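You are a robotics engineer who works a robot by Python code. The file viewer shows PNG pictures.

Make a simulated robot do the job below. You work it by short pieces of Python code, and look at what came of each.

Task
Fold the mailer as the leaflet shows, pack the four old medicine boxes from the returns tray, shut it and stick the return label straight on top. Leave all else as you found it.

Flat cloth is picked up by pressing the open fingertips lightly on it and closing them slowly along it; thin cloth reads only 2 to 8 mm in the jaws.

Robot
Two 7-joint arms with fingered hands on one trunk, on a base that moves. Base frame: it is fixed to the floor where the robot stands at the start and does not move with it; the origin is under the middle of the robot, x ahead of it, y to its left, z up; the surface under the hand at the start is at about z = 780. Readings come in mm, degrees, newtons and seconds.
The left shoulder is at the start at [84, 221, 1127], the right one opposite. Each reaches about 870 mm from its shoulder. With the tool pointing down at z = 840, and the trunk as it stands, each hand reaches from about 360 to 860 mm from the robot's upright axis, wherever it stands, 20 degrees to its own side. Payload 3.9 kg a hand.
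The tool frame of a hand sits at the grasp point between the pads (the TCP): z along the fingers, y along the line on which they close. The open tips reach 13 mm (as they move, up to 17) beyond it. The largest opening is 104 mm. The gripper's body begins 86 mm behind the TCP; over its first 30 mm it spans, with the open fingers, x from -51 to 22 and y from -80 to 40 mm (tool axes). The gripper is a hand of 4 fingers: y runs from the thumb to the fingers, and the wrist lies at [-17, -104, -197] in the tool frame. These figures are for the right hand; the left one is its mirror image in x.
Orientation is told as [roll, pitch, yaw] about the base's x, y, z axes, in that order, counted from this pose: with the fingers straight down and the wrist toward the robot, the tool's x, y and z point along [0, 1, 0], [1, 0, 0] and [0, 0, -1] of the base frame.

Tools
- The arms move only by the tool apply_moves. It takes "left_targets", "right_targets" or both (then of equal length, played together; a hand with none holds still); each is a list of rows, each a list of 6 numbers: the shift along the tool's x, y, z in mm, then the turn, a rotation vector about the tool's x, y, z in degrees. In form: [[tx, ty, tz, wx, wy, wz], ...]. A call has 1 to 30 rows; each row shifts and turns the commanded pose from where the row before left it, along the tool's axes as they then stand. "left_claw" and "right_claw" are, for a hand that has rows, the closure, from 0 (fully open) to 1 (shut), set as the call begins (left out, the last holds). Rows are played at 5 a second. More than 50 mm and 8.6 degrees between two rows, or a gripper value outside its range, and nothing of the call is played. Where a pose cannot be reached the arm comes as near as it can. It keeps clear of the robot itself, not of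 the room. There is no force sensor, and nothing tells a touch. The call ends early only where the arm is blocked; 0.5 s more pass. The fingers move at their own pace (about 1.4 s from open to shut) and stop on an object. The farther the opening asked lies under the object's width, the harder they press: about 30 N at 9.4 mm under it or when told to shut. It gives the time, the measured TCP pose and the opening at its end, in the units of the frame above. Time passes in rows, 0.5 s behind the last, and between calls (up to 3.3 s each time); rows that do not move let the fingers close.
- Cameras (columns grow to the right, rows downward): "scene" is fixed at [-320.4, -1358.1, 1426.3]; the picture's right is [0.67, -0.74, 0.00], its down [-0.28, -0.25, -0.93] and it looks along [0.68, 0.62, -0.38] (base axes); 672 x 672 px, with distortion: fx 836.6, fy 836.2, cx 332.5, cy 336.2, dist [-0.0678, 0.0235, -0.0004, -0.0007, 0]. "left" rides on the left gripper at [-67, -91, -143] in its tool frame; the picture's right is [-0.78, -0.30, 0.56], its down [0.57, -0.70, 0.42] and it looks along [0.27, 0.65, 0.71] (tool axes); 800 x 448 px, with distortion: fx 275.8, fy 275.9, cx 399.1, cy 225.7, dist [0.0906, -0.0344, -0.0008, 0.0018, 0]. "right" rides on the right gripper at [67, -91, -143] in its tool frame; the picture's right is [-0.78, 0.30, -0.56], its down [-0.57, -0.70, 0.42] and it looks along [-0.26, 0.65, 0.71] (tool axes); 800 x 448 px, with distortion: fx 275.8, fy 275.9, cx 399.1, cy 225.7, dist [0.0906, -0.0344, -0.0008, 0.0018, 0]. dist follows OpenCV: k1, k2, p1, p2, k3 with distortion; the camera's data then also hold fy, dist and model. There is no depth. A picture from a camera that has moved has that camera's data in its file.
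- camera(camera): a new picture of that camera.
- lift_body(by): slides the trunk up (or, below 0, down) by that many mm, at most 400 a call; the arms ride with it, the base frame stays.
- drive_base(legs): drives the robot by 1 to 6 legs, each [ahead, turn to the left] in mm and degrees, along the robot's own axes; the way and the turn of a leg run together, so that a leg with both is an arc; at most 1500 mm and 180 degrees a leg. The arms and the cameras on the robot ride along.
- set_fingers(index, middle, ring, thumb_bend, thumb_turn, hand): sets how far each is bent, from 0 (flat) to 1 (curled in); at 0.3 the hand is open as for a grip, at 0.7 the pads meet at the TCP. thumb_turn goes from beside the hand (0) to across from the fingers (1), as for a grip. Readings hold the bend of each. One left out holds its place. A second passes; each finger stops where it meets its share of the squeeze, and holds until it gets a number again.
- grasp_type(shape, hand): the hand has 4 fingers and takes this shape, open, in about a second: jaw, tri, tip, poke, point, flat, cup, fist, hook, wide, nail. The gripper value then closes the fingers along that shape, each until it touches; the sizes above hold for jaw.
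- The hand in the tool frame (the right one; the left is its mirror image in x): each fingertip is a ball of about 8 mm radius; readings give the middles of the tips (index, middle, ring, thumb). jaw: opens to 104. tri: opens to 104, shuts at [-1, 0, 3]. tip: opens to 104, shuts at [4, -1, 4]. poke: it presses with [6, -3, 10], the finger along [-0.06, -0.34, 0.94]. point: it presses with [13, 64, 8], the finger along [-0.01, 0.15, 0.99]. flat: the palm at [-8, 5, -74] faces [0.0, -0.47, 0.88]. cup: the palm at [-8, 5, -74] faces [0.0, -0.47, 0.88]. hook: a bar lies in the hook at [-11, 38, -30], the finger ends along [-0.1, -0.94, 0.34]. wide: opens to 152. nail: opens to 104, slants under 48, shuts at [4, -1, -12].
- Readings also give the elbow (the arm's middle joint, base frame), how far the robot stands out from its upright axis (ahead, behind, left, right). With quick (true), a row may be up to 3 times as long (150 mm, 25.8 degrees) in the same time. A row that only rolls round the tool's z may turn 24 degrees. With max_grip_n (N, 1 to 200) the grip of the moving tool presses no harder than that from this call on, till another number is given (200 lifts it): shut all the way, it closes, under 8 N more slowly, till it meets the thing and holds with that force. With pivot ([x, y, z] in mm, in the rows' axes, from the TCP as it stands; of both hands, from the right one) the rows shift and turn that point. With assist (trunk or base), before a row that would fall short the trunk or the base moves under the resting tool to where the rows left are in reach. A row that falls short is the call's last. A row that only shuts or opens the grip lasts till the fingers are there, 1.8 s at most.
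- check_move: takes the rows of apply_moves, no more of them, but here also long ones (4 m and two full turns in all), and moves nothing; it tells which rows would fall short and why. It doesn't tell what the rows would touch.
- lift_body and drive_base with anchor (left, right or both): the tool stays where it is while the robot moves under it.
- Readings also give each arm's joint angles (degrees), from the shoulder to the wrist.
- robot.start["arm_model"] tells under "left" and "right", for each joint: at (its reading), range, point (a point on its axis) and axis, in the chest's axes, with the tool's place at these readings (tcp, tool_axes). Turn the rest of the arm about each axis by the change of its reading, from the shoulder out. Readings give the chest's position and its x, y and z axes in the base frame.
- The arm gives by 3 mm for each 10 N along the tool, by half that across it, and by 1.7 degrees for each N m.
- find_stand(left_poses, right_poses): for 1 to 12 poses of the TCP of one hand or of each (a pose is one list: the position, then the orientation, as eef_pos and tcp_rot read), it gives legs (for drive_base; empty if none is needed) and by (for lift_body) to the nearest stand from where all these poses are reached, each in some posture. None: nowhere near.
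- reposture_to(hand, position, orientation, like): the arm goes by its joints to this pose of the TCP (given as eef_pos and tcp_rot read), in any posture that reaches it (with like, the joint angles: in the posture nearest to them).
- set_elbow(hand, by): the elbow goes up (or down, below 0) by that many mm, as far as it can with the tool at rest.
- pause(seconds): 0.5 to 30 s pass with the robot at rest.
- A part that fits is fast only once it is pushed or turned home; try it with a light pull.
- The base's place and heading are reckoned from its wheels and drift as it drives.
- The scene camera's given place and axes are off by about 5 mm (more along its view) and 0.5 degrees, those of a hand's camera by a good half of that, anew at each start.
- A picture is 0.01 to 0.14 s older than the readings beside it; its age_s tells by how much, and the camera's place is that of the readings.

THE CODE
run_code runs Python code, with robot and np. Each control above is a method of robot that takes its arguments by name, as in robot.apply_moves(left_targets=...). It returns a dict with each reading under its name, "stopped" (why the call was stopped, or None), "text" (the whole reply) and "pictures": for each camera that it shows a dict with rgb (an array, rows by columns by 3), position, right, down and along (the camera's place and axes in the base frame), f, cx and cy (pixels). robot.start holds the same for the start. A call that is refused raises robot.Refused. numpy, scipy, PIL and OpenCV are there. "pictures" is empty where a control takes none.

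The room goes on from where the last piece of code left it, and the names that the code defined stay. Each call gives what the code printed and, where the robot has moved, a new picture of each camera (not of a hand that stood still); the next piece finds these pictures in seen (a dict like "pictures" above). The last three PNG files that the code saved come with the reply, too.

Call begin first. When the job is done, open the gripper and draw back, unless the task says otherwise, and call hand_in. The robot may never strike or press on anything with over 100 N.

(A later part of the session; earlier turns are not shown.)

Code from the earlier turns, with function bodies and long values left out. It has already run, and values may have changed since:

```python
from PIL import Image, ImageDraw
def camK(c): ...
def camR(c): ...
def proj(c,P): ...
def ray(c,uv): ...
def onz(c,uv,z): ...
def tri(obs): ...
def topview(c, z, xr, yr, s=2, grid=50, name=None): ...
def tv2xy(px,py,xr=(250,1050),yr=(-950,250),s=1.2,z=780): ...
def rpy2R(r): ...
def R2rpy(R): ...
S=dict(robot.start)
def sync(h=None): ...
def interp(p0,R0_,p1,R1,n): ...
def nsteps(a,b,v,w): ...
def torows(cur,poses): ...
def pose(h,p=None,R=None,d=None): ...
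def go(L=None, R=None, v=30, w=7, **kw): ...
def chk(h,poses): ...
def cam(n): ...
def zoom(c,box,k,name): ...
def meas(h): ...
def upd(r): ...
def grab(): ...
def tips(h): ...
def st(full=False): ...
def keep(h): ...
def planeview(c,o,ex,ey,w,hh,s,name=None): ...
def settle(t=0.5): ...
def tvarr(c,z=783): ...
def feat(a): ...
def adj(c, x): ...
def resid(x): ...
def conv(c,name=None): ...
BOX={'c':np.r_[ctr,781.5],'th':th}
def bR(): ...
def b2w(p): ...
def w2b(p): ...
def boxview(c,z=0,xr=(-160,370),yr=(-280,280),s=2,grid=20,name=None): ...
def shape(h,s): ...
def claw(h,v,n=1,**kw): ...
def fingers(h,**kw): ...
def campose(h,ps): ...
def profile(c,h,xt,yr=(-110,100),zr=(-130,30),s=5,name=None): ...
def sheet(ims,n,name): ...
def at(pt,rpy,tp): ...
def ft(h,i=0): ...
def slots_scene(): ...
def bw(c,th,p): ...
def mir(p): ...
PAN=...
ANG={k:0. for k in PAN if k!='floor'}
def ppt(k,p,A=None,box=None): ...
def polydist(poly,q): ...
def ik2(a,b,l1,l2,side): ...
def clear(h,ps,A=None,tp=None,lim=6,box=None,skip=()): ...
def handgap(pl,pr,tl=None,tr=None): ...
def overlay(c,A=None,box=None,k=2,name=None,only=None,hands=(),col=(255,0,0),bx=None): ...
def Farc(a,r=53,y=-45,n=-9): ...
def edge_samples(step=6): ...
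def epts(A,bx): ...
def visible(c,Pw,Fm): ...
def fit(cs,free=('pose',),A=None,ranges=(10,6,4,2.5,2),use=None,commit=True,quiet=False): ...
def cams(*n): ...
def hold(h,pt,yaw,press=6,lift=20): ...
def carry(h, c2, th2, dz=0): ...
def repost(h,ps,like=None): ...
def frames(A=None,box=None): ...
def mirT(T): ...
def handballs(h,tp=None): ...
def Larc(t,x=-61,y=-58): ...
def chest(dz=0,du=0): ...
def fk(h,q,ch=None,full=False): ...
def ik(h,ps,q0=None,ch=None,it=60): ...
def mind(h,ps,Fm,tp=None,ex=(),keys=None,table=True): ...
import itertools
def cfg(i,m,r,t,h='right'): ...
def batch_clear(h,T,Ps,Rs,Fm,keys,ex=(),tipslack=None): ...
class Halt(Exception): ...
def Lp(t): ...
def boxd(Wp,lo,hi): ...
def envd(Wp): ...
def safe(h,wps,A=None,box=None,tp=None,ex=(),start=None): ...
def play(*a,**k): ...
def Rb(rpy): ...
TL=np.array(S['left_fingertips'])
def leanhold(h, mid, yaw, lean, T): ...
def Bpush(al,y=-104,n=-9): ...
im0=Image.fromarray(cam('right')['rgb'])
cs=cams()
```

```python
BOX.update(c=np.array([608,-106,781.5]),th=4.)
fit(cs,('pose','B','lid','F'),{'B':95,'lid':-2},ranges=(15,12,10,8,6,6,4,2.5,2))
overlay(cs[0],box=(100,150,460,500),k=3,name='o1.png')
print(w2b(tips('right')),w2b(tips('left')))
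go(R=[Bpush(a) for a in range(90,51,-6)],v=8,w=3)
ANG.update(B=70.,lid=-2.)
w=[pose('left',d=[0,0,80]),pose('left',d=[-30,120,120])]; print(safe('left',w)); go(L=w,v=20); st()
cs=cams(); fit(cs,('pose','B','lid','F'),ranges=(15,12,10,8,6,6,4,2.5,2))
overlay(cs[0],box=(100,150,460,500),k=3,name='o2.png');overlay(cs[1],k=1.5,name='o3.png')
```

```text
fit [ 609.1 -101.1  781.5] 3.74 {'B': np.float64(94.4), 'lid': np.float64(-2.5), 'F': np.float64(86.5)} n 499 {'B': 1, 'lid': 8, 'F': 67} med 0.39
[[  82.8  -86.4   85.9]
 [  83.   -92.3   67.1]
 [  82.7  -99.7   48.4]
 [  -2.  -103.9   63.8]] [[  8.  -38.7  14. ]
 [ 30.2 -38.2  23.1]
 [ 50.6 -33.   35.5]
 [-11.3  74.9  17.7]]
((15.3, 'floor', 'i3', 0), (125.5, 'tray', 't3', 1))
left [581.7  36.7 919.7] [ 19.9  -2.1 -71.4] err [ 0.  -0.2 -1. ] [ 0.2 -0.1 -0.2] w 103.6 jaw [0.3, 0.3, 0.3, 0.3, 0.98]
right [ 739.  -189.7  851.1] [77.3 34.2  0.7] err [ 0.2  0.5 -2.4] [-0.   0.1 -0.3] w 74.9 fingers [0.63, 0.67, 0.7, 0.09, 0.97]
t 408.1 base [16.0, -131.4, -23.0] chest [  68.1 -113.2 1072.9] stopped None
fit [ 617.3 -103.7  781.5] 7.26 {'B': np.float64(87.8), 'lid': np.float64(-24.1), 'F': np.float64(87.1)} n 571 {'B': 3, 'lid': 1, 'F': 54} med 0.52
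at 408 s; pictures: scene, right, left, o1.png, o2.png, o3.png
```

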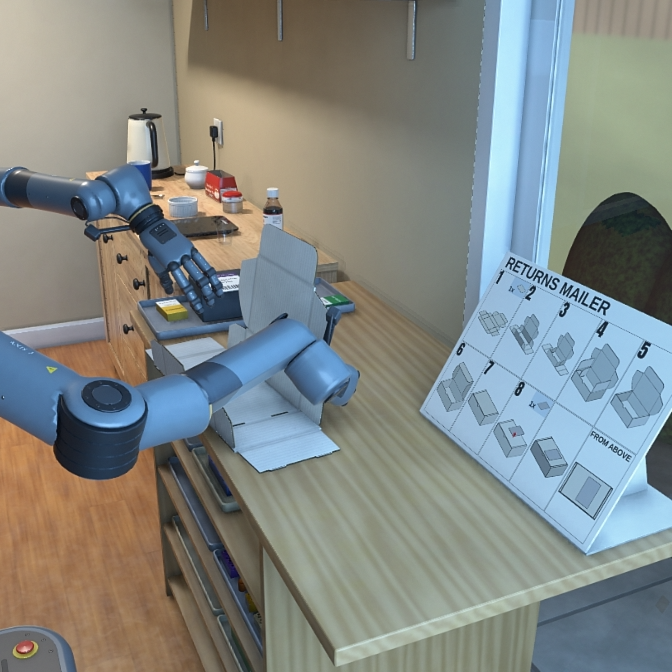

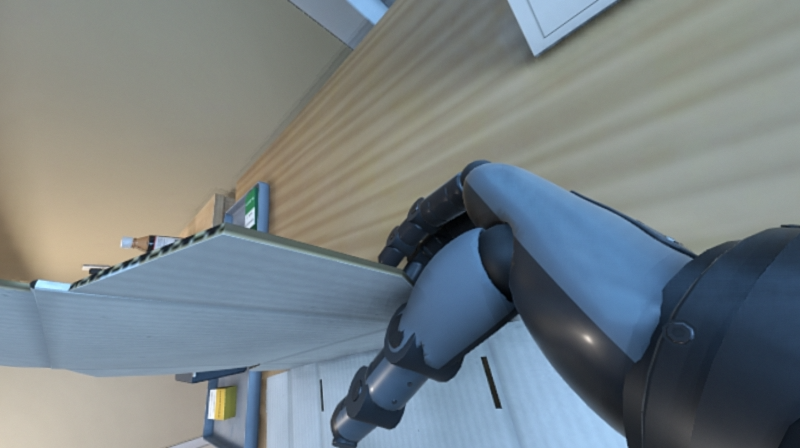

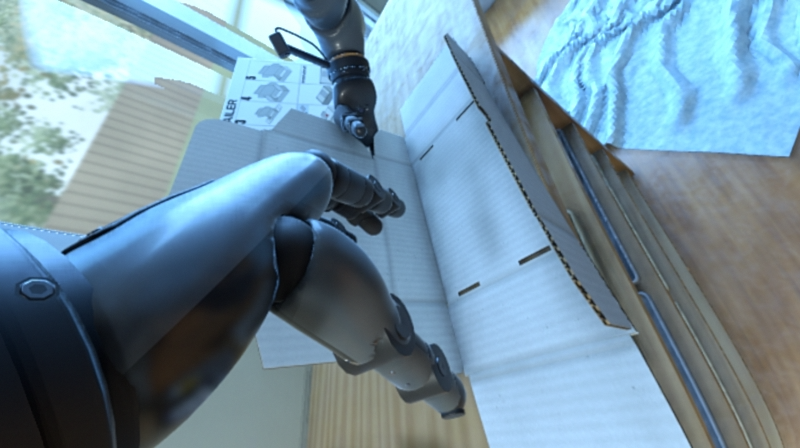

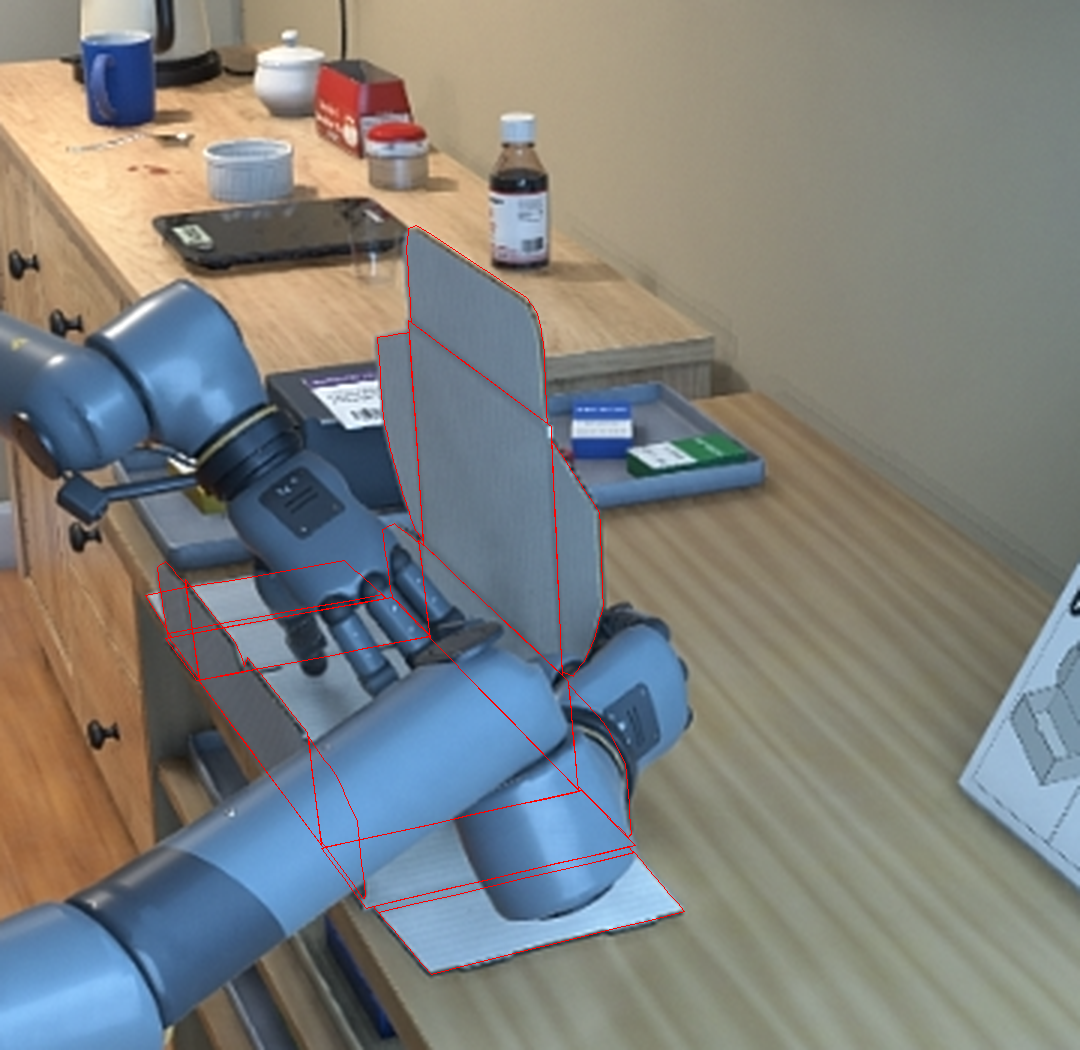

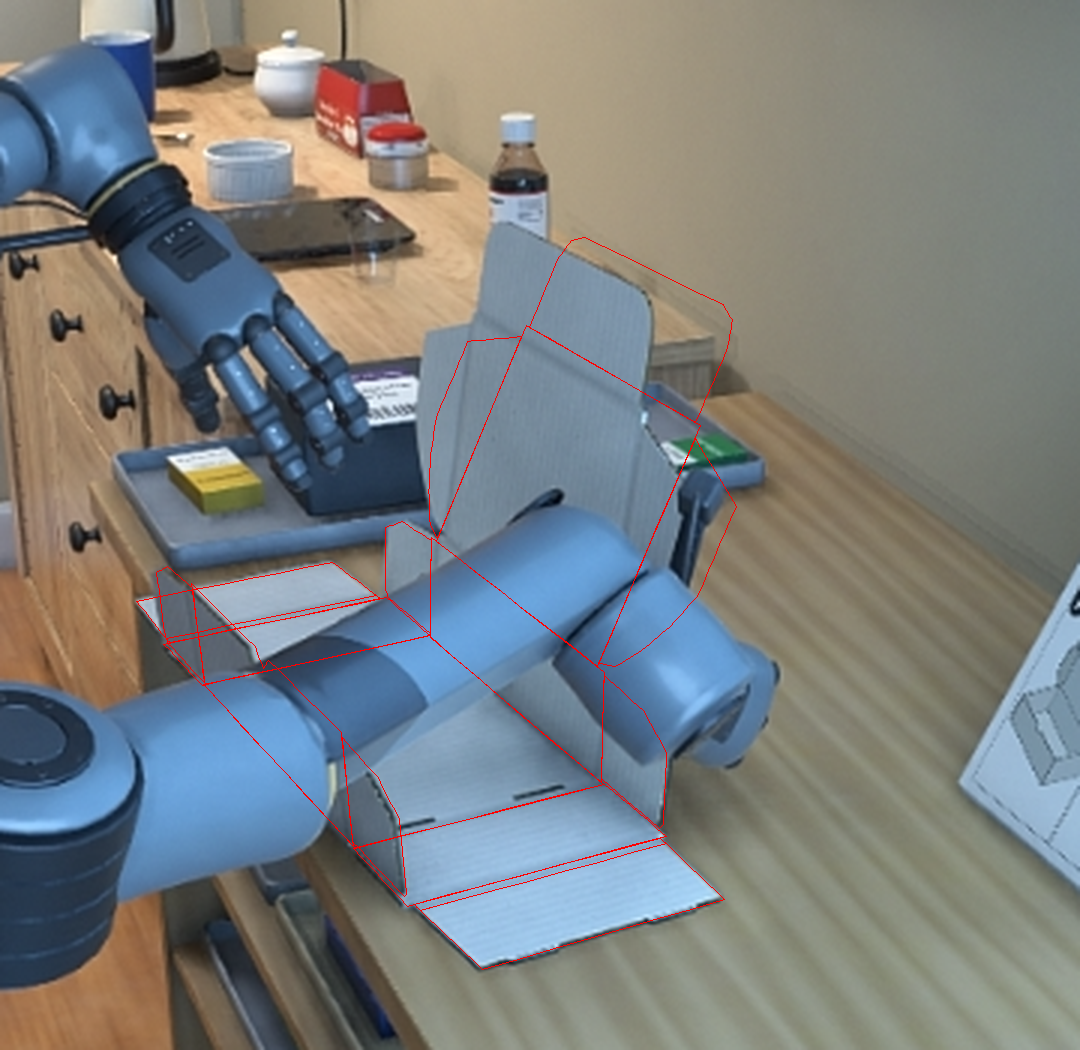

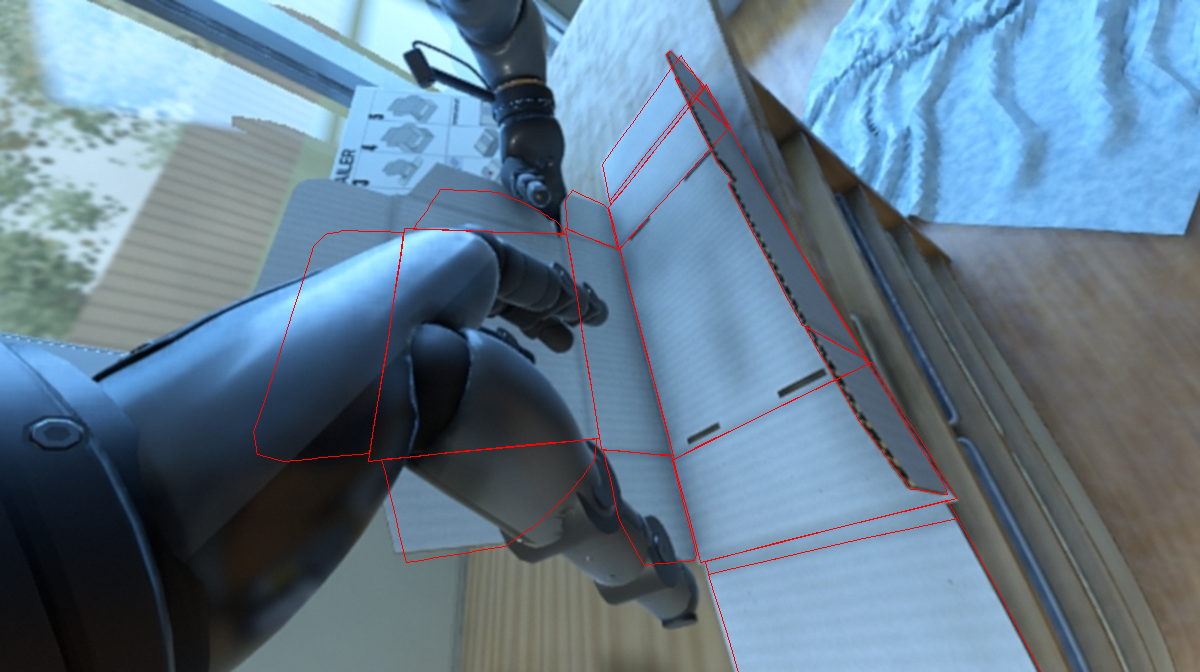

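```python
d=bR()@[0,-1,0]
go(R=pose('right',d=d*30+[-8,0,0]),v=8); go(R=pose('right',d=d*90+[-15,0,10]),v=15)
go(R=pose('right',p=[640,-440,930],R=[20,0,50]),v=25); st()
cs=cams(); fit(cs,('pose','B','lid','F'),{'B':88,'lid':-3},ranges=(15,12,10,8,6,6,4,2.5,2))
fit(cs,('pose','B','lid','F','DR','DL','T','eBR','eBL'),ranges=(6,4,2.5,2),commit=False)
overlay(cs[0],box=(100,150,460,500),k=3,name='o2.png');overlay(cs[2],k=1.5,name='o3.png')
```

```text
left [581.6  36.8 919.6] [ 19.9  -1.9 -71.4] err [ 0.  -0.1 -1.1] [ 0.3 -0.  -0.2] w 103.6 jaw [0.3, 0.3, 0.3, 0.3, 0.98]
right [ 637.9 -440.3  930.5] [20.1  0.1 49.8] err [-2.1 -0.3  0.5] [-0.   0.1 -0.2] w 74.9 fingers [0.63, 0.67, 0.7, 0.09, 0.97]
t 414.2 base [16.0, -131.4, -23.0] chest [  69.  -113.8 1070.5] stopped None
fit [ 614.6 -103.7  781.5] 6.13 {'B': np.float64(83.0), 'lid': np.float64(-2.7), 'F': np.float64(87.0)} n 910 {'B': 3, 'lid': 5, 'F': 76} med 0.45
fit [ 615.  -103.6  781.5] 6.08 {'B': np.float64(82.2), 'lid': np.float64(-1.4), 'F': np.float64(86.7), 'DR': np.float64(-0.9), 'DL': np.float64(2.5), 'T': np.float64(-0.2), 'eBR': np.float64(2.4), 'eBL': np.float64(1.8)} n 893 {'B': 3, 'lid': 5, 'F': 76, 'DR': 64, 'DL': 32, 'T': 64, 'eBR': 65, 'eBL': 41} med 0.41
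at 414 s; pictures: scene, right, o2.png, o3.png
```

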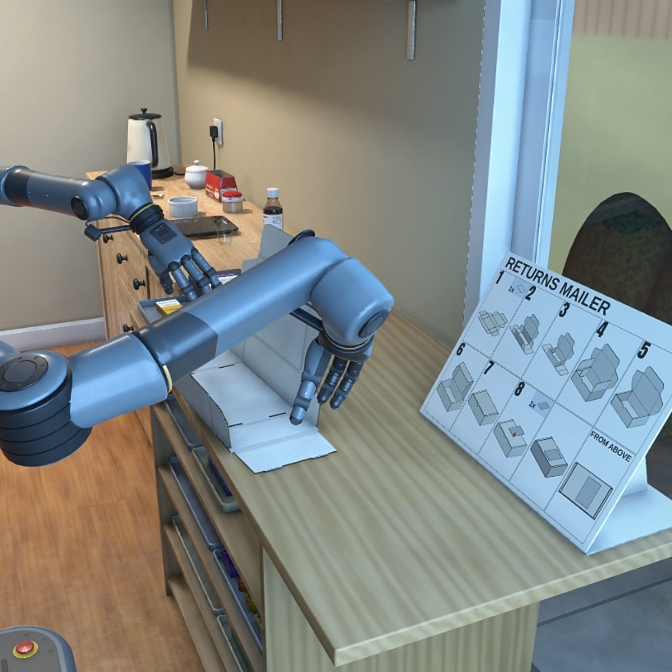

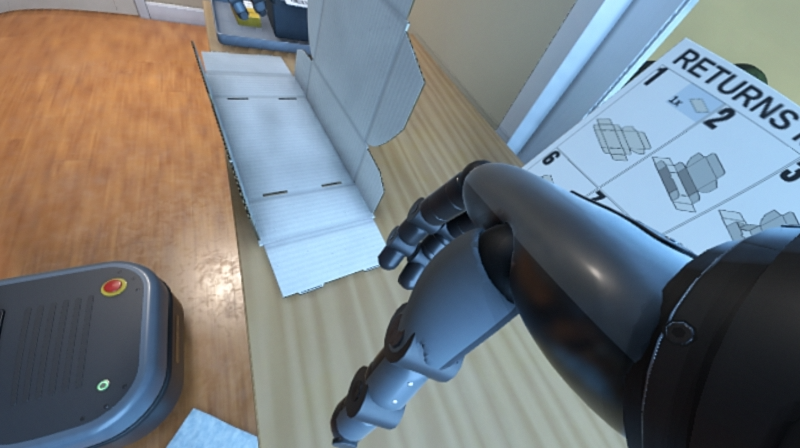

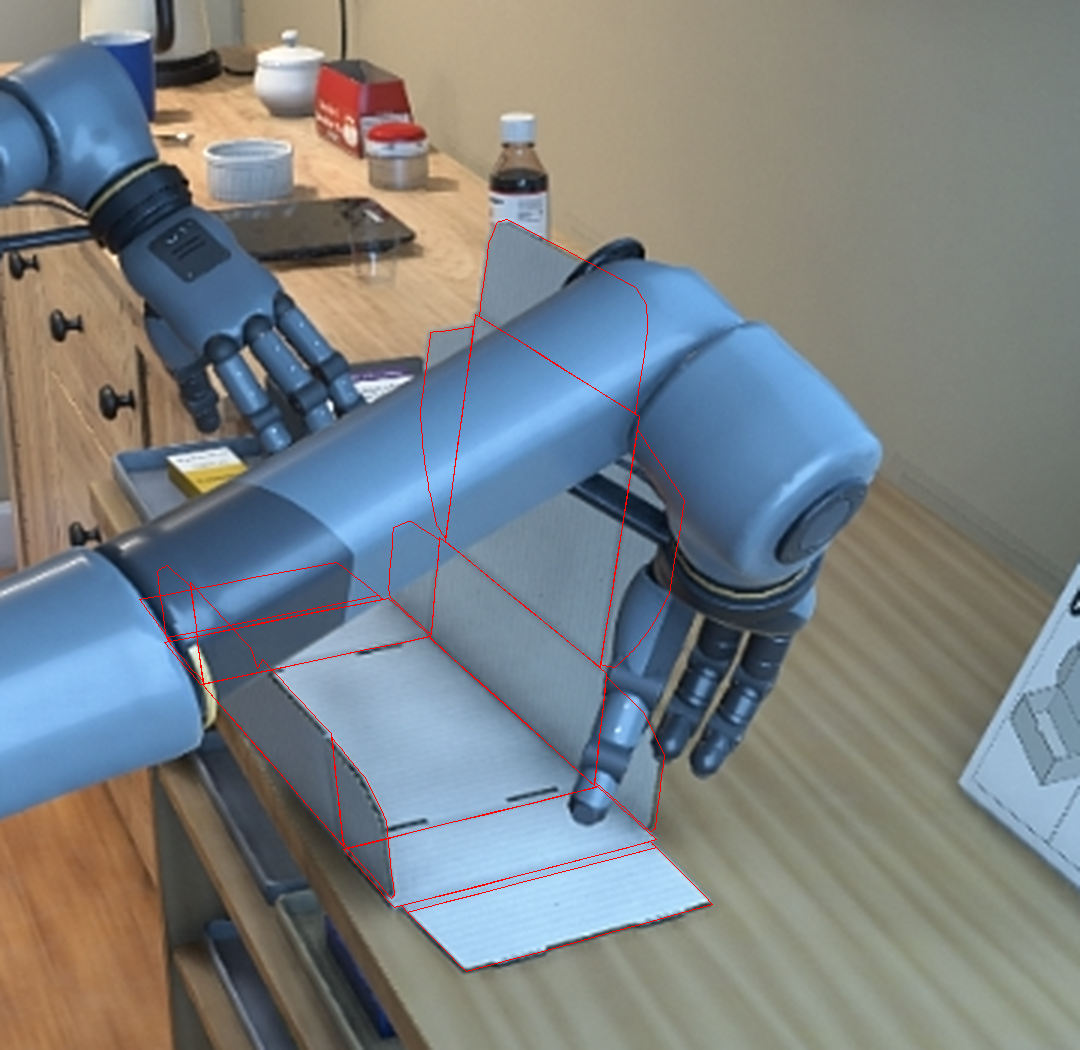

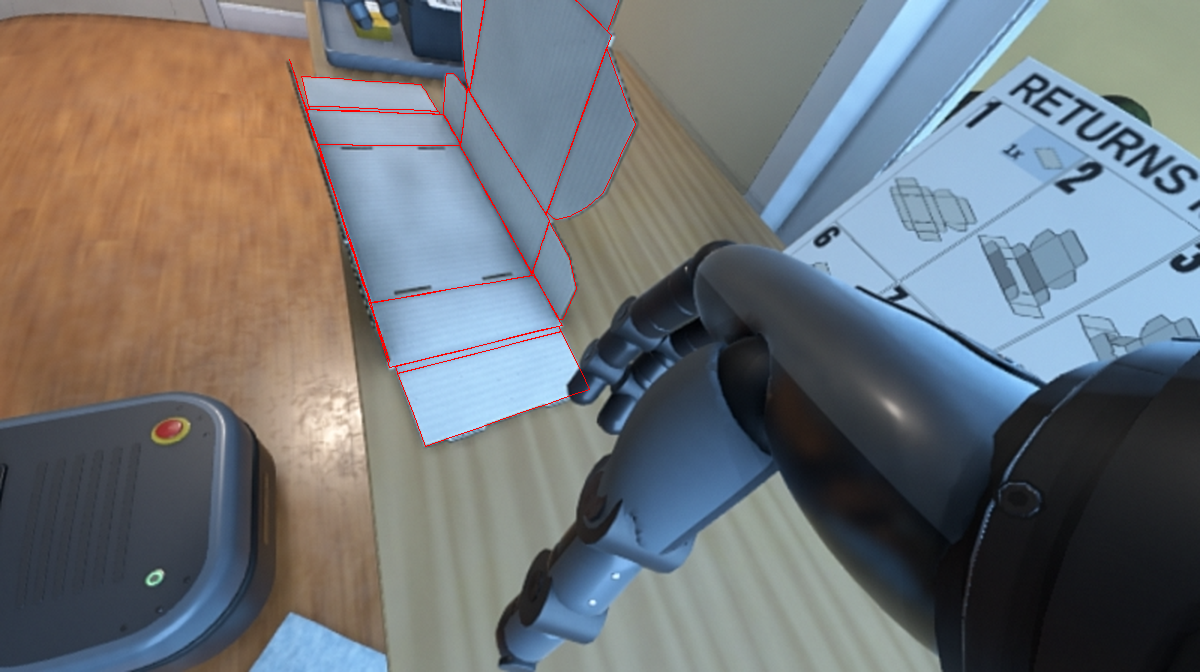

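```python
TR=np.array(S['right_fingertips'])
for x_,lean in [(-20,25),(-24,24),(-18,28)]:
    HL=leanhold('left',(x_,22),-82,lean,TL); print(x_,lean,[clear('left',HL,{'B':a},lim=12,skip=('floor',)) for a in [122]])
HL=leanhold('left',(-22,22),-82,25,TL)
up=HL[1][:,2]*-1
w=[(HL[0]+up*110,HL[1]),(HL[0]+up*14,HL[1])]; print(safe('left',w))
wr=[(Bpush(76,y=-215)[0]+[-10,0,50],Rb([70,20,0])),Bpush(76,y=-205),Bpush(76)]; print(safe('right',wr))
print([clear('right',Bpush(a),{'B':max(a,83)},lim=5) for a in [76,83,100,124]])
```

```text
-20 25 [{'F': ('t1', 11.1), 'lid': ('palm', 8.2), 'T': ('wrist', 7.2), 'table': ('i3', 2.8)}]
-24 24 [{'F': ('t1', 9.0), 'lid': ('palm', 10.4), 'T': ('wrist', 7.4), 'table': ('i3', 2.8)}]
-18 28 [{'F': ('t1', 8.7), 'lid': ('palm', 10.6), 'table': ('i3', 2.7)}]
((10.4, 'F', 't1', 1), (129.0, 'tray', 't3', 0))
((6.9, 'eBR', 'r3', 2), (118.2, 'leaf', 'm1', 1))
[{}, {'B': ('r3', 0.2), 'eBR': ('r3', 3.9)}, {'B': ('r3', 0.2), 'eBR': ('r3', 3.9)}, {'B': ('r3', 0.2), 'eBR': ('r3', 3.9)}]
at 414 s; pictures: none, as the robot has not moved
```

```python
go(L=w,v=20); go(L=(HL[0]+[0,0,-6],HL[1]),v=5)
go(R=wr[:2],v=25); go(R=wr[2],v=12)
cs=cams(); fit(cs,('pose',)); st()
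go(R=[Bpush(a) for a in range(80,125,4)],v=8,w=3); t1=S['time']
cs=cams(); fit(cs,('pose','B','lid'),{'B':120,'lid':-1},ranges=(15,10,8,6,4,2.5,2)); st()
overlay(cs[0],box=(100,150,460,500),k=3,name='o1.png')
settle(4); print('held',S['time']-t1)
go(R=[Bpush(a) for a in range(118,79,-6)],v=8,w=3)
cs=cams(); fit(cs,('pose','B','lid'),{'B':88,'lid':-1},ranges=(15,10,8,6,4,2.5,2)); st()
overlay(cs[0],box=(100,150,460,500),k=3,name='o2.png')
```

```text
fit [ 613.8 -103.   781.5] 6.38 {} n 488 {} med 0.38
left [593.1 -88.3 796.5] [ 25.1  -3.2 -76.3] err [-1.9 -3.6  7.4] [-0.4 -0.5 -0.3] w 91.1 jaw [0.35, 0.3, 0.3, 0.4, 0.98]
right [ 723.4 -189.3  861.7] [77.7 16.2  4.9] err [ 1.5  0.1 -1. ] [-0.  -0.1 -0.1] w 74.8 fingers [0.63, 0.67, 0.7, 0.09, 0.97]
t 425.2 base [16.0, -131.4, -23.0] chest [  67.8 -114.6 1072.1] stopped None
fit [ 612.2 -103.6  781.5] 6.82 {'B': np.float64(122.6), 'lid': np.float64(-2.2)} n 396 {'B': 0, 'lid': 10} med 0.59
left [593.1 -88.2 796.6] [ 25.1  -3.2 -76.1] err [-1.9 -3.5  7.5] [-0.4 -0.5 -0.1] w 91.1 jaw [0.35, 0.3, 0.3, 0.4, 0.98]
right [ 660.8 -193.1  855.7] [ 74.9 -14.2   6. ] err [-0.5  0.4 -1. ] [-0.  -0.3 -0.4] w 74.8 fingers [0.63, 0.67, 0.67, 0.09, 0.97]
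t 431.6 base [16.0, -131.4, -23.0] chest [  68.7 -114.7 1073.2] stopped None
held 7.399999999999977
fit [ 613.6 -103.6  781.5] 6.42 {'B': np.float64(93.8), 'lid': np.float64(-1.3)} n 468 {'B': 1, 'lid': 7} med 0.38
left [592.9 -88.2 796.6] [ 25.1  -3.2 -76.1] err [-2.1 -3.5  7.5] [-0.4 -0.5 -0.1] w 90.1 jaw [0.35, 0.3, 0.3, 0.4, 0.98]
right [ 714.2 -188.8  863.4] [78.2 11.5  5.9] err [ 1.8  0.2 -1.1] [ 0.3  0.1 -0.4] w 74.8 fingers [0.63, 0.67, 0.7, 0.09, 0.97]
t 443.1 base [16.0, -131.4, -23.0] chest [  67.8 -114.5 1072.9] stopped None
at 445 s; pictures: scene, right, left, o1.png, o2.png
```

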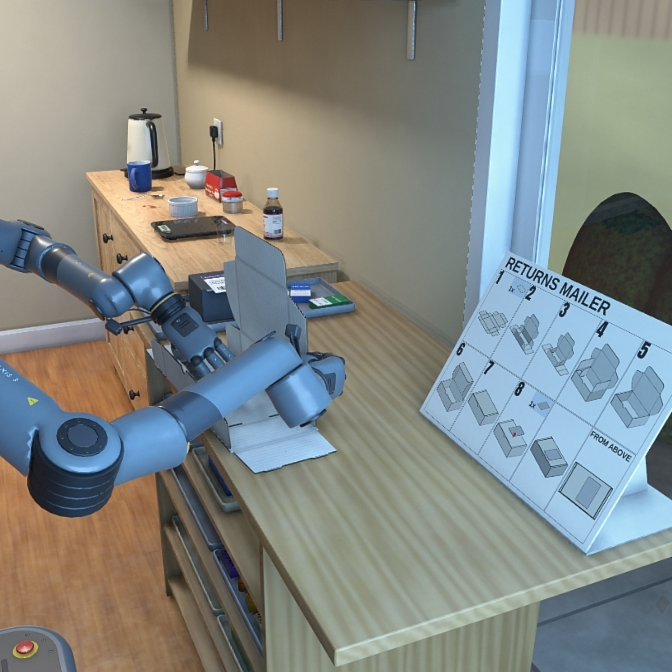

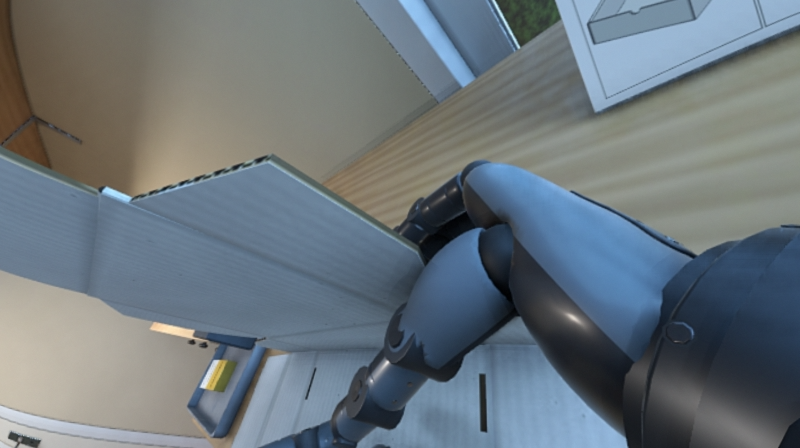

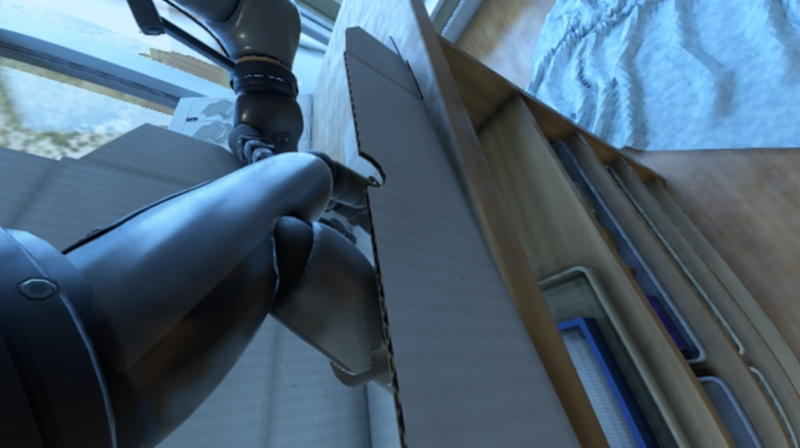

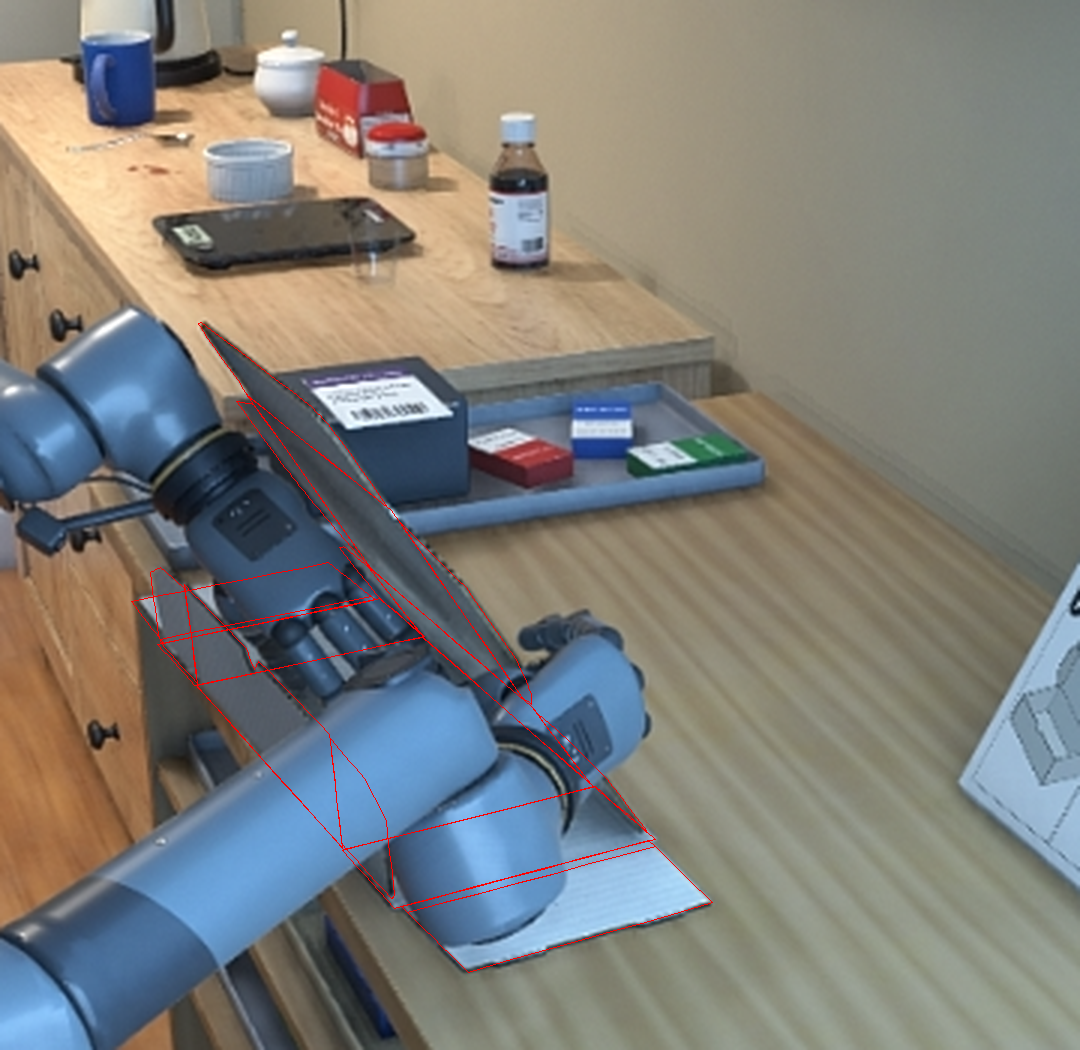

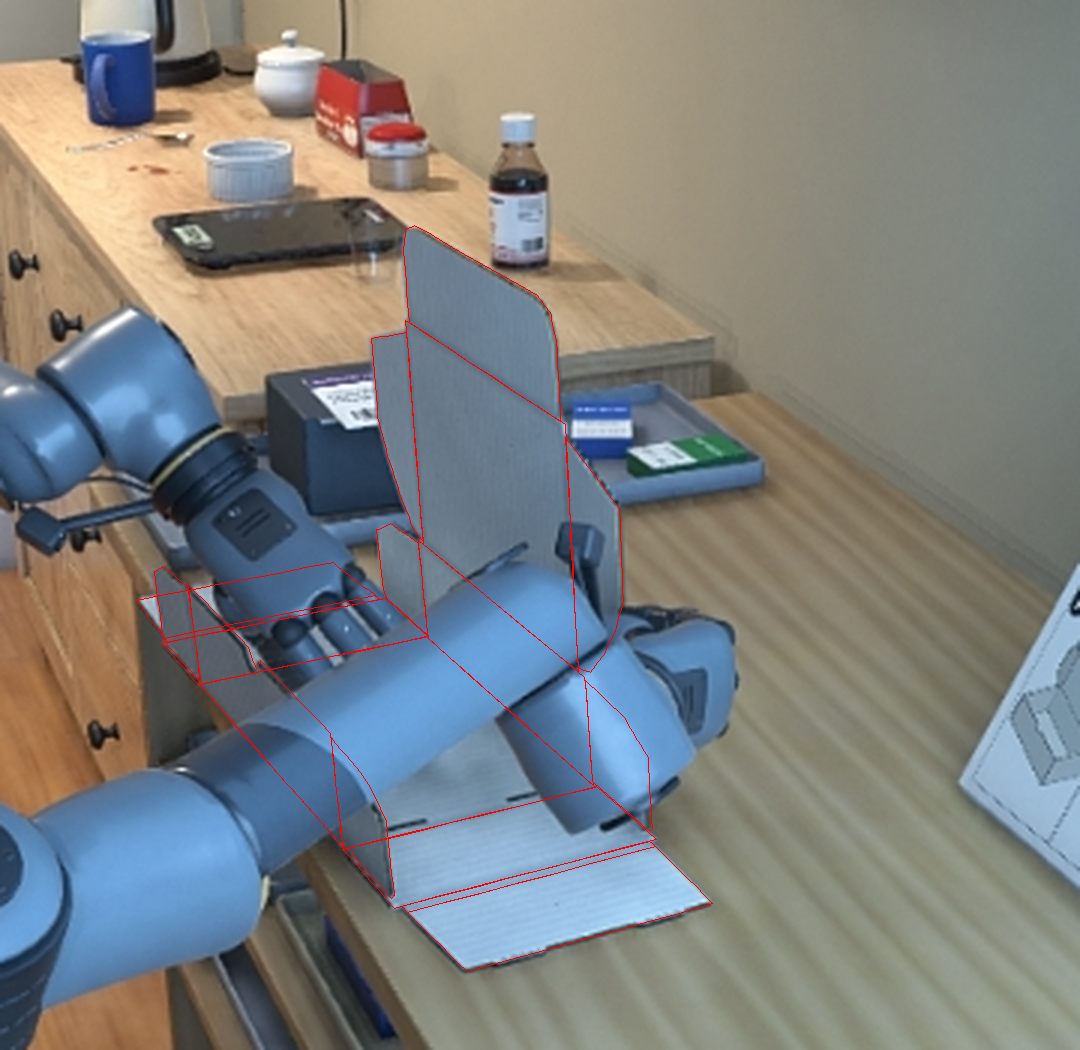

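```python
d=bR()@[0,-1,0]
go(R=pose('right',d=d*100),v=15)
go(R=pose('right',p=[640,-440,930],R=[20,0,50]),v=25)
for t in [0.5,10,20]:
    settle(t); cs=cams(); print(S['time']); fit(cs,('pose','B','lid','F'),ranges=(10,8,6,4,2.5,2))
```

```text
453.7
fit [ 613.5 -103.5  781.5] 6.55 {'B': np.float64(93.6), 'lid': np.float64(-0.9), 'F': np.float64(86.3)} n 606 {'B': 3, 'lid': 4, 'F': 63} med 0.39
466.1
fit [ 613.4 -103.5  781.5] 6.55 {'B': np.float64(93.6), 'lid': np.float64(-1.1), 'F': np.float64(86.4)} n 607 {'B': 2, 'lid': 5, 'F': 64} med 0.4
489.0
fit [ 613.2 -103.2  781.5] 6.64 {'B': np.float64(92.9), 'lid': np.float64(-0.2), 'F': np.float64(86.9)} n 631 {'B': 3, 'lid': 5, 'F': 63} med 0.41
at 491 s; pictures: scene, right
```

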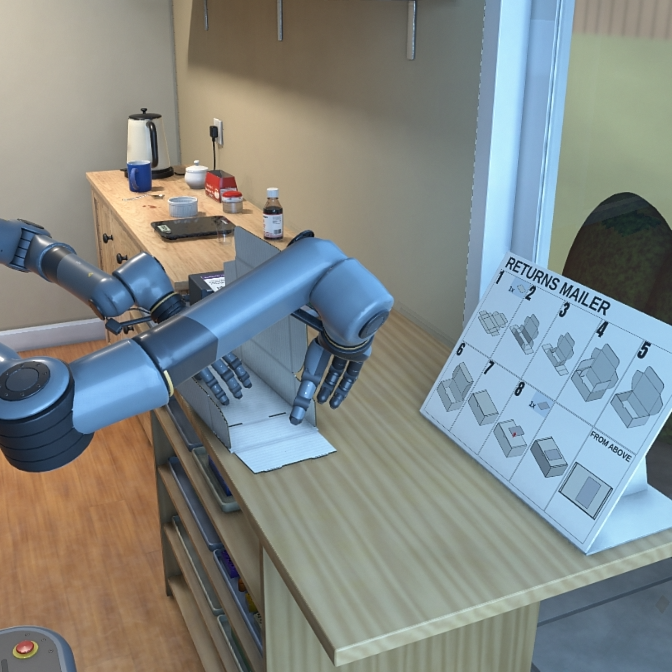

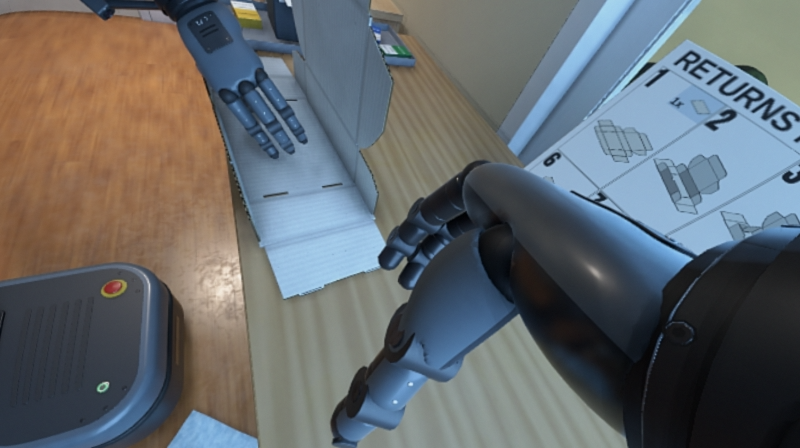

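```python
shape('right','point'); settle(1); TPR=ft('right'); print(TPR)
def lidpush(a,r=190,y=-70,rpy=[0,-30,50]): return at(ppt('B',[74.5+r,y,9],{'B':a}),rpy,TPR)
w=[(lidpush(100,y=-200)[0]+[-20,0,0],lidpush(100)[1]),lidpush(100)]; print(safe('right',w),handgap(meas('left'),lidpush(100)),handgap(meas('left'),lidpush(60)))
go(R=w,v=25)
for amin in [70,60]:
    go(R=[lidpush(a) for a in range(95,amin-1,-5)],v=12)
    cs=cams('scene','right'); fit(cs,('B','lid'),{'B':amin+8,'lid':-12},ranges=(15,10,8,6,4,2.5,2))
    go(R=[lidpush(a) for a in range(amin+5,101,5)],v=15)
    cs=cams('scene','right'); fit(cs,('B','lid'),{'B':88,'lid':-4},ranges=(15,10,8,6,4,2.5,2))
    if ANG['B']<89.5: break
overlay(cs[0],box=(100,150,460,500),k=3,name='o2.png')
```

```text
[13.2 62.2 -0.3]
((24.1, 'lid', 'i3', 1), (257.1, 'leaf', 'i3', 0)) (95.1, 'palm', 'i3') (148.1, 'r1', 't2')
fit [ 613.2 -103.2  781.5] 6.64 {'B': np.float64(73.3), 'lid': np.float64(-5.8)} n 370 {'B': 2, 'lid': 2} med 0.47
fit [ 613.2 -103.2  781.5] 6.64 {'B': np.float64(81.9), 'lid': np.float64(-6.3)} n 472 {'B': 2, 'lid': 4} med 0.5
at 510 s; pictures: scene, right, o2.png
```

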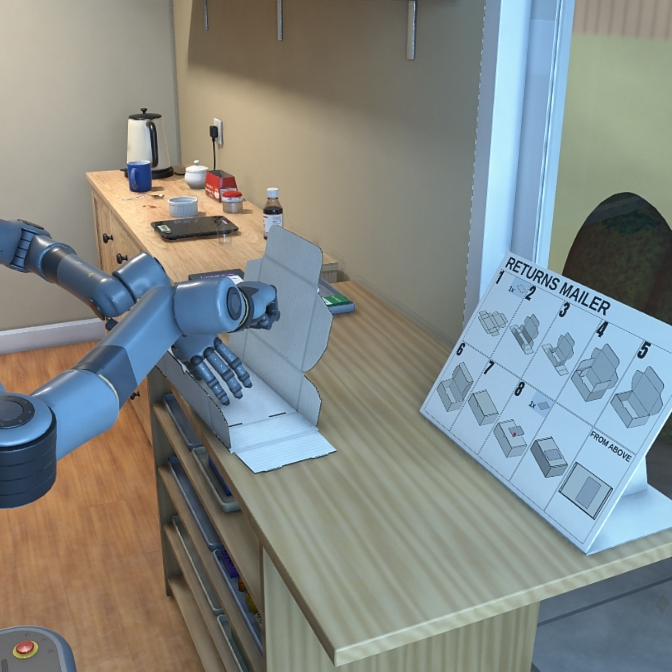

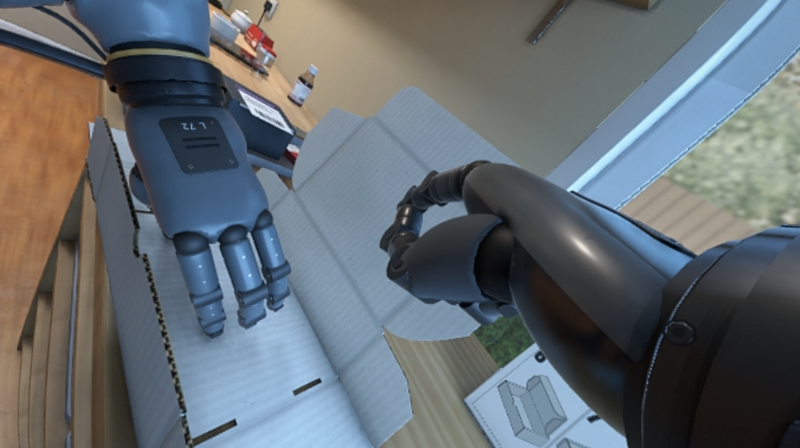

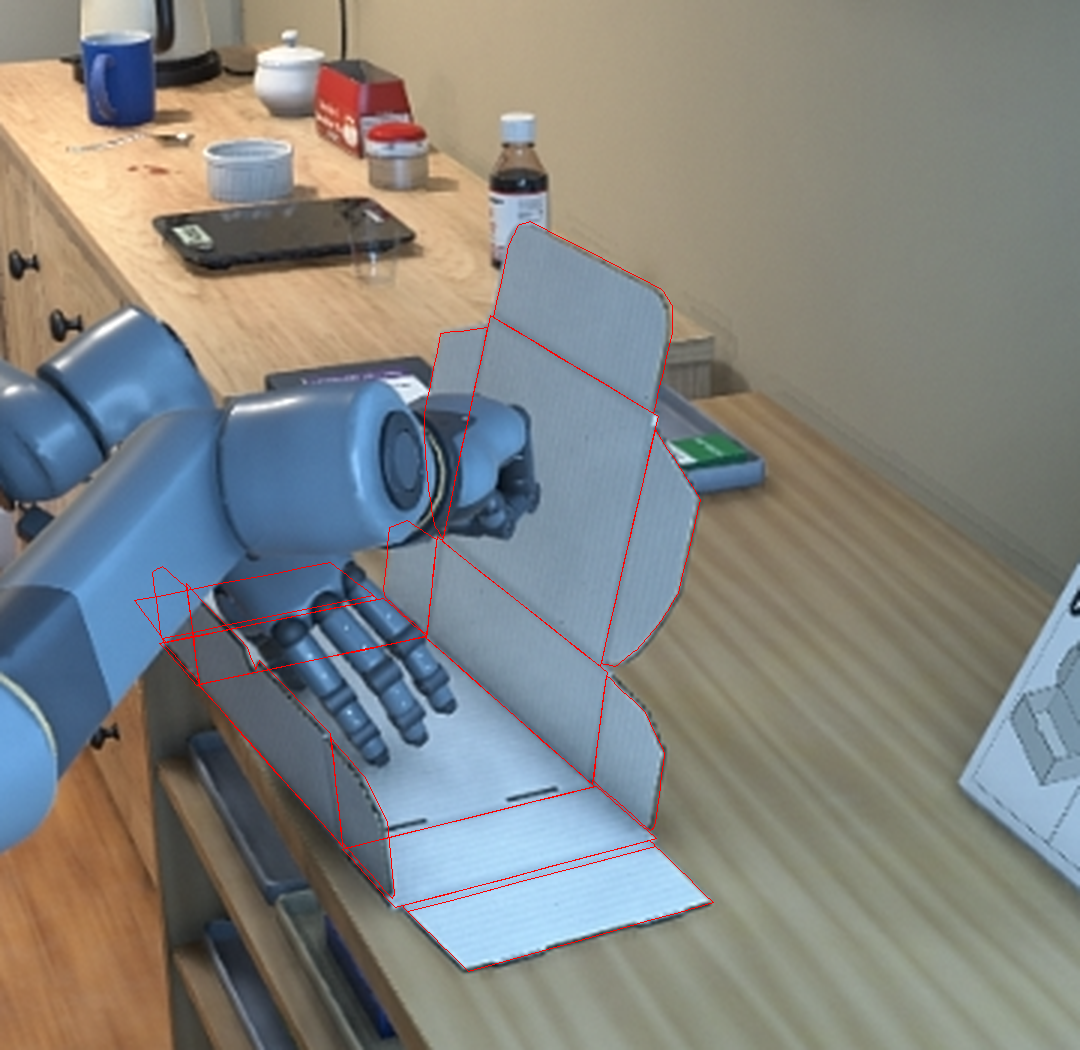

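```python
def loc(yaw,pitch,roll=0,h='right'):
    # hand orientation in the box frame: roll about the hand's own forward axis, then pitch, then yaw; mirrored for the left hand
    if h=='left': yaw,roll=-yaw,-roll
    return Rb([roll,pitch,yaw])
def earpt(k,a,r=50,zc=40,n=-9,A=None):
    sx=1 if k[1]=='B' else -1; sy=1 if k[2]=='L' else -1
    return ppt(k,[sx*(74.5+zc),sy*(113+r),n],{**(A or {}),k:a})
def scan(h,T,ptf,Af,angs,grid,fi=0,ex=('i3',),other=None):
    res=np.zeros((len(angs),len(grid))); Rs=np.array([loc(*g,h=h) for g in grid]); sh=chest()[0]+chest()[1]@np.array([82,-222 if h=='right' else 222,4])
    for i,a in enumerate(angs):
        Ps=ptf(a)-Rs@T[fi]; Fm=frames(Af(a)); d=batch_clear(h,T,Ps,Rs,Fm,list(PAN),ex=ex)
        wd=np.linalg.norm(Ps+Rs@[-17 if h=='right' else 17,-104,-197.]-sh,axis=1); res[i]=np.where((wd>650)|(wd<250),np.minimum(d,-20),d)
    return res
grid=list(itertools.product([45,60,75,90,105,120],[-20,-10,0,10,20],[-15,0,15,30]))
TR=np.array(S['right_fingertips']); angs=[-8,20,50,80,110,132]
for k in ['eBR','eFR']:
    res=scan('right',TR,lambda a:earpt(k,a,A={'B':88}),lambda a:{k:max(a,0),'B':88,**({'eBR':90} if k=='eFR' else {})},angs,grid)
    print(k,'best constant'); 
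    for j in np.argsort(-res.min(0))[:5]: print('  ',grid[j],res[:,j])
    for i,a in enumerate(angs): print(a,[(grid[j],round(res[i,j],1)) for j in np.argsort(-res[i])[:4]])
```

```text
eBR best constant
   (60, -20, 30) [7.6 4.1 6.8 7.6 6.  3.7]
   (45, -10, 30) [4.6 2.8 5.6 6.6 5.7 3.8]
   (75, -20, 15) [7.3 2.7 5.2 6.1 5.2 3.4]
   (45, -20, 30) [4.4 2.1 5.7 7.6 7.1 5.5]
   (60, -10, 30) [7.8 4.3 6.2 6.3 4.4 2.1]
-8 [((60, 20, 30), np.float64(11.8)), ((45, 20, 30), np.float64(11.1)), ((60, 10, 30), np.float64(10.9)), ((60, 0, 30), np.float64(9.9))]
20 [((60, 20, 30), np.float64(5.3)), ((45, 20, 30), np.float64(5.1)), ((60, 10, 30), np.float64(4.9)), ((60, 0, 30), np.float64(4.6))]
50 [((75, -20, 30), np.float64(7.4)), ((60, -20, 30), np.float64(6.8)), ((75, -10, 30), np.float64(6.4)), ((60, -10, 30), np.float64(6.2))]
80 [((60, -20, 30), np.float64(7.6)), ((45, -20, 30), np.float64(7.6)), ((75, -20, 30), np.float64(7.0)), ((45, -10, 30), np.float64(6.6))]
110 [((45, -20, 30), np.float64(7.1)), ((45, -20, 15), np.float64(6.3)), ((90, -20, -15), np.float64(6.2)), ((60, -20, 30), np.float64(6.0))]
132 [((75, -20, -15), np.float64(6.3)), ((60, -20, -15), np.float64(6.1)), ((90, -20, -15), np.float64(6.0)), ((45, -20, 0), np.float64(5.8))]
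eFR best constant
   (45, -20, 15) [7.5 2.9 5.3 6.1 5.  3.2]
   (90, -20, -15) [8.5 3.6 5.5 5.7 4.2 2.2]
   (105, -20, -15) [6.8 2.2 4.8 6.  5.3 3.8]
   (75, -20, 0) [6.9 2.1 4.5 5.4 4.7 3.2]
   (105, -10, -15) [7.2 2.  3.7 4.3 3.5 2.1]
-8 [((45, -20, -15), np.float64(12.0)), ((60, -20, -15), np.float64(11.2)), ((45, -10, -15), np.float64(10.6)), ((60, -10, -15), np.float64(10.2))]
20 [((45, -20, -15), np.float64(5.5)), ((60, -20, -15), np.float64(5.3)), ((75, -20, -15), np.float64(4.7)), ((45, -20, 0), np.float64(4.3))]
50 [((75, -20, -15), np.float64(5.7)), ((90, -20, -15), np.float64(5.5)), ((60, -20, -15), np.float64(5.5)), ((45, -20, 15), np.float64(5.3))]
80 [((45, -20, 30), np.float64(7.4)), ((60, -20, 30), np.float64(6.6)), ((45, -20, 15), np.float64(6.1)), ((60, -20, 15), np.float64(6.0))]
110 [((60, -20, 30), np.float64(7.8)), ((75, -20, 30), np.float64(7.6)), ((45, -20, 30), np.float64(7.5)), ((90, -20, 30), np.float64(6.9))]
132 [((90, -20, 30), np.float64(8.0)), ((75, -20, 30), np.float64(7.9)), ((60, -20, 30), np.float64(7.2)), ((75, -10, 30), np.float64(7.0))]
at 510 s; pictures: none, as the robot has not moved
```

```python
def earpose(h,k,a,T,zc=32,r=50,n=-9,A=None):
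    o=(62,-12,25) if k[1]=='B' else (75,-12,-5)
    return at(earpt(k,a,r=r,zc=zc,n=n,A=A),loc(*o,h=h),T[0])
k='eBR'; A_={'B':86}
p0=earpose('right',k,-12,TR,A=A_); d=bR()@[0,-1,0]
w=[pose('right',d=[-10,-120,0]),(p0[0]+d*90+[0,0,60],p0[1]),(p0[0]+d*60,p0[1]),p0]; print(safe('right',w))
print([clear('right',earpose('right',k,a,TR,A=A_),{k:a,**A_},lim=3) for a in [10,50,90,125]],handgap(meas('left'),earpose('right',k,125,TR,A=A_)))
go(R=w,v=22)
go(R=[earpose('right',k,a,TR,A={'B':88}) for a in range(-5,126,10)],v=9); t1=S['time']
cs=cams(); fit(cs,('pose','B','lid',k),{k:120,'B':88},ranges=(15,10,8,6,4,2.5,2)); overlay(cs[2],k=1.5,name='o1.png')
go(R=[earpose('right',k,a,TR,A={'B':88}) for a in range(115,54,-10)],v=10); print('held',S['time']-t1)
cs=cams(); fit(cs,('pose','B','lid',k),{k:85},ranges=(15,10,8,6,4,2.5,2)); overlay(cs[2],k=1.5,name='o2.png')
```

```text
((4.0, 'eBR', 't3', 3), (106.1, 'leaf', 'palm', 2))
[{'eBR': ('i3', 0.2)}, {'eBR': ('i3', 0.2)}, {'eBR': ('i3', 0.2)}, {'eBR': ('i3', 0.2)}] (38.9, 'r3', 'i3')
Traceback (most recent call last):
  File "code66", line 9, in <module>
    go(R=w,v=22)
    ~~^^^^^^^^^^
  File "code4", line 64, in go
    return play(T.get('left'),T.get('right'),**kw)
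  File "code49", line 21, in play
    r=_play(*a,**k)
  File "code48", line 13, in play
    if 'fall short' in tx or 'in reach' not in tx: raise Halt('not played (chunk %d): '%i+tx[:500])
                                                   ^^^^^^^^^^^^^^^^^^^^^^^^^^^^^^^^^^^^^^^^^^^^^^^^
Halt: not played (chunk 0): right hand would fall short: row 13 (row 13: the arm is stretched; short by 7.0 mm and 2.0 degrees; another posture of the arm reaches the last pose; with assist the robot looks for a place from which the rows are in reach)
right fingertips at the last pose, as now bent (base frame): [[560.0, -524.0, 811.0], [538.0, -610.0, 836.0], [551.0, -625.0, 832.0], [539.0, -555.0, 829.0]]
at 513 s; pictures: scene
```

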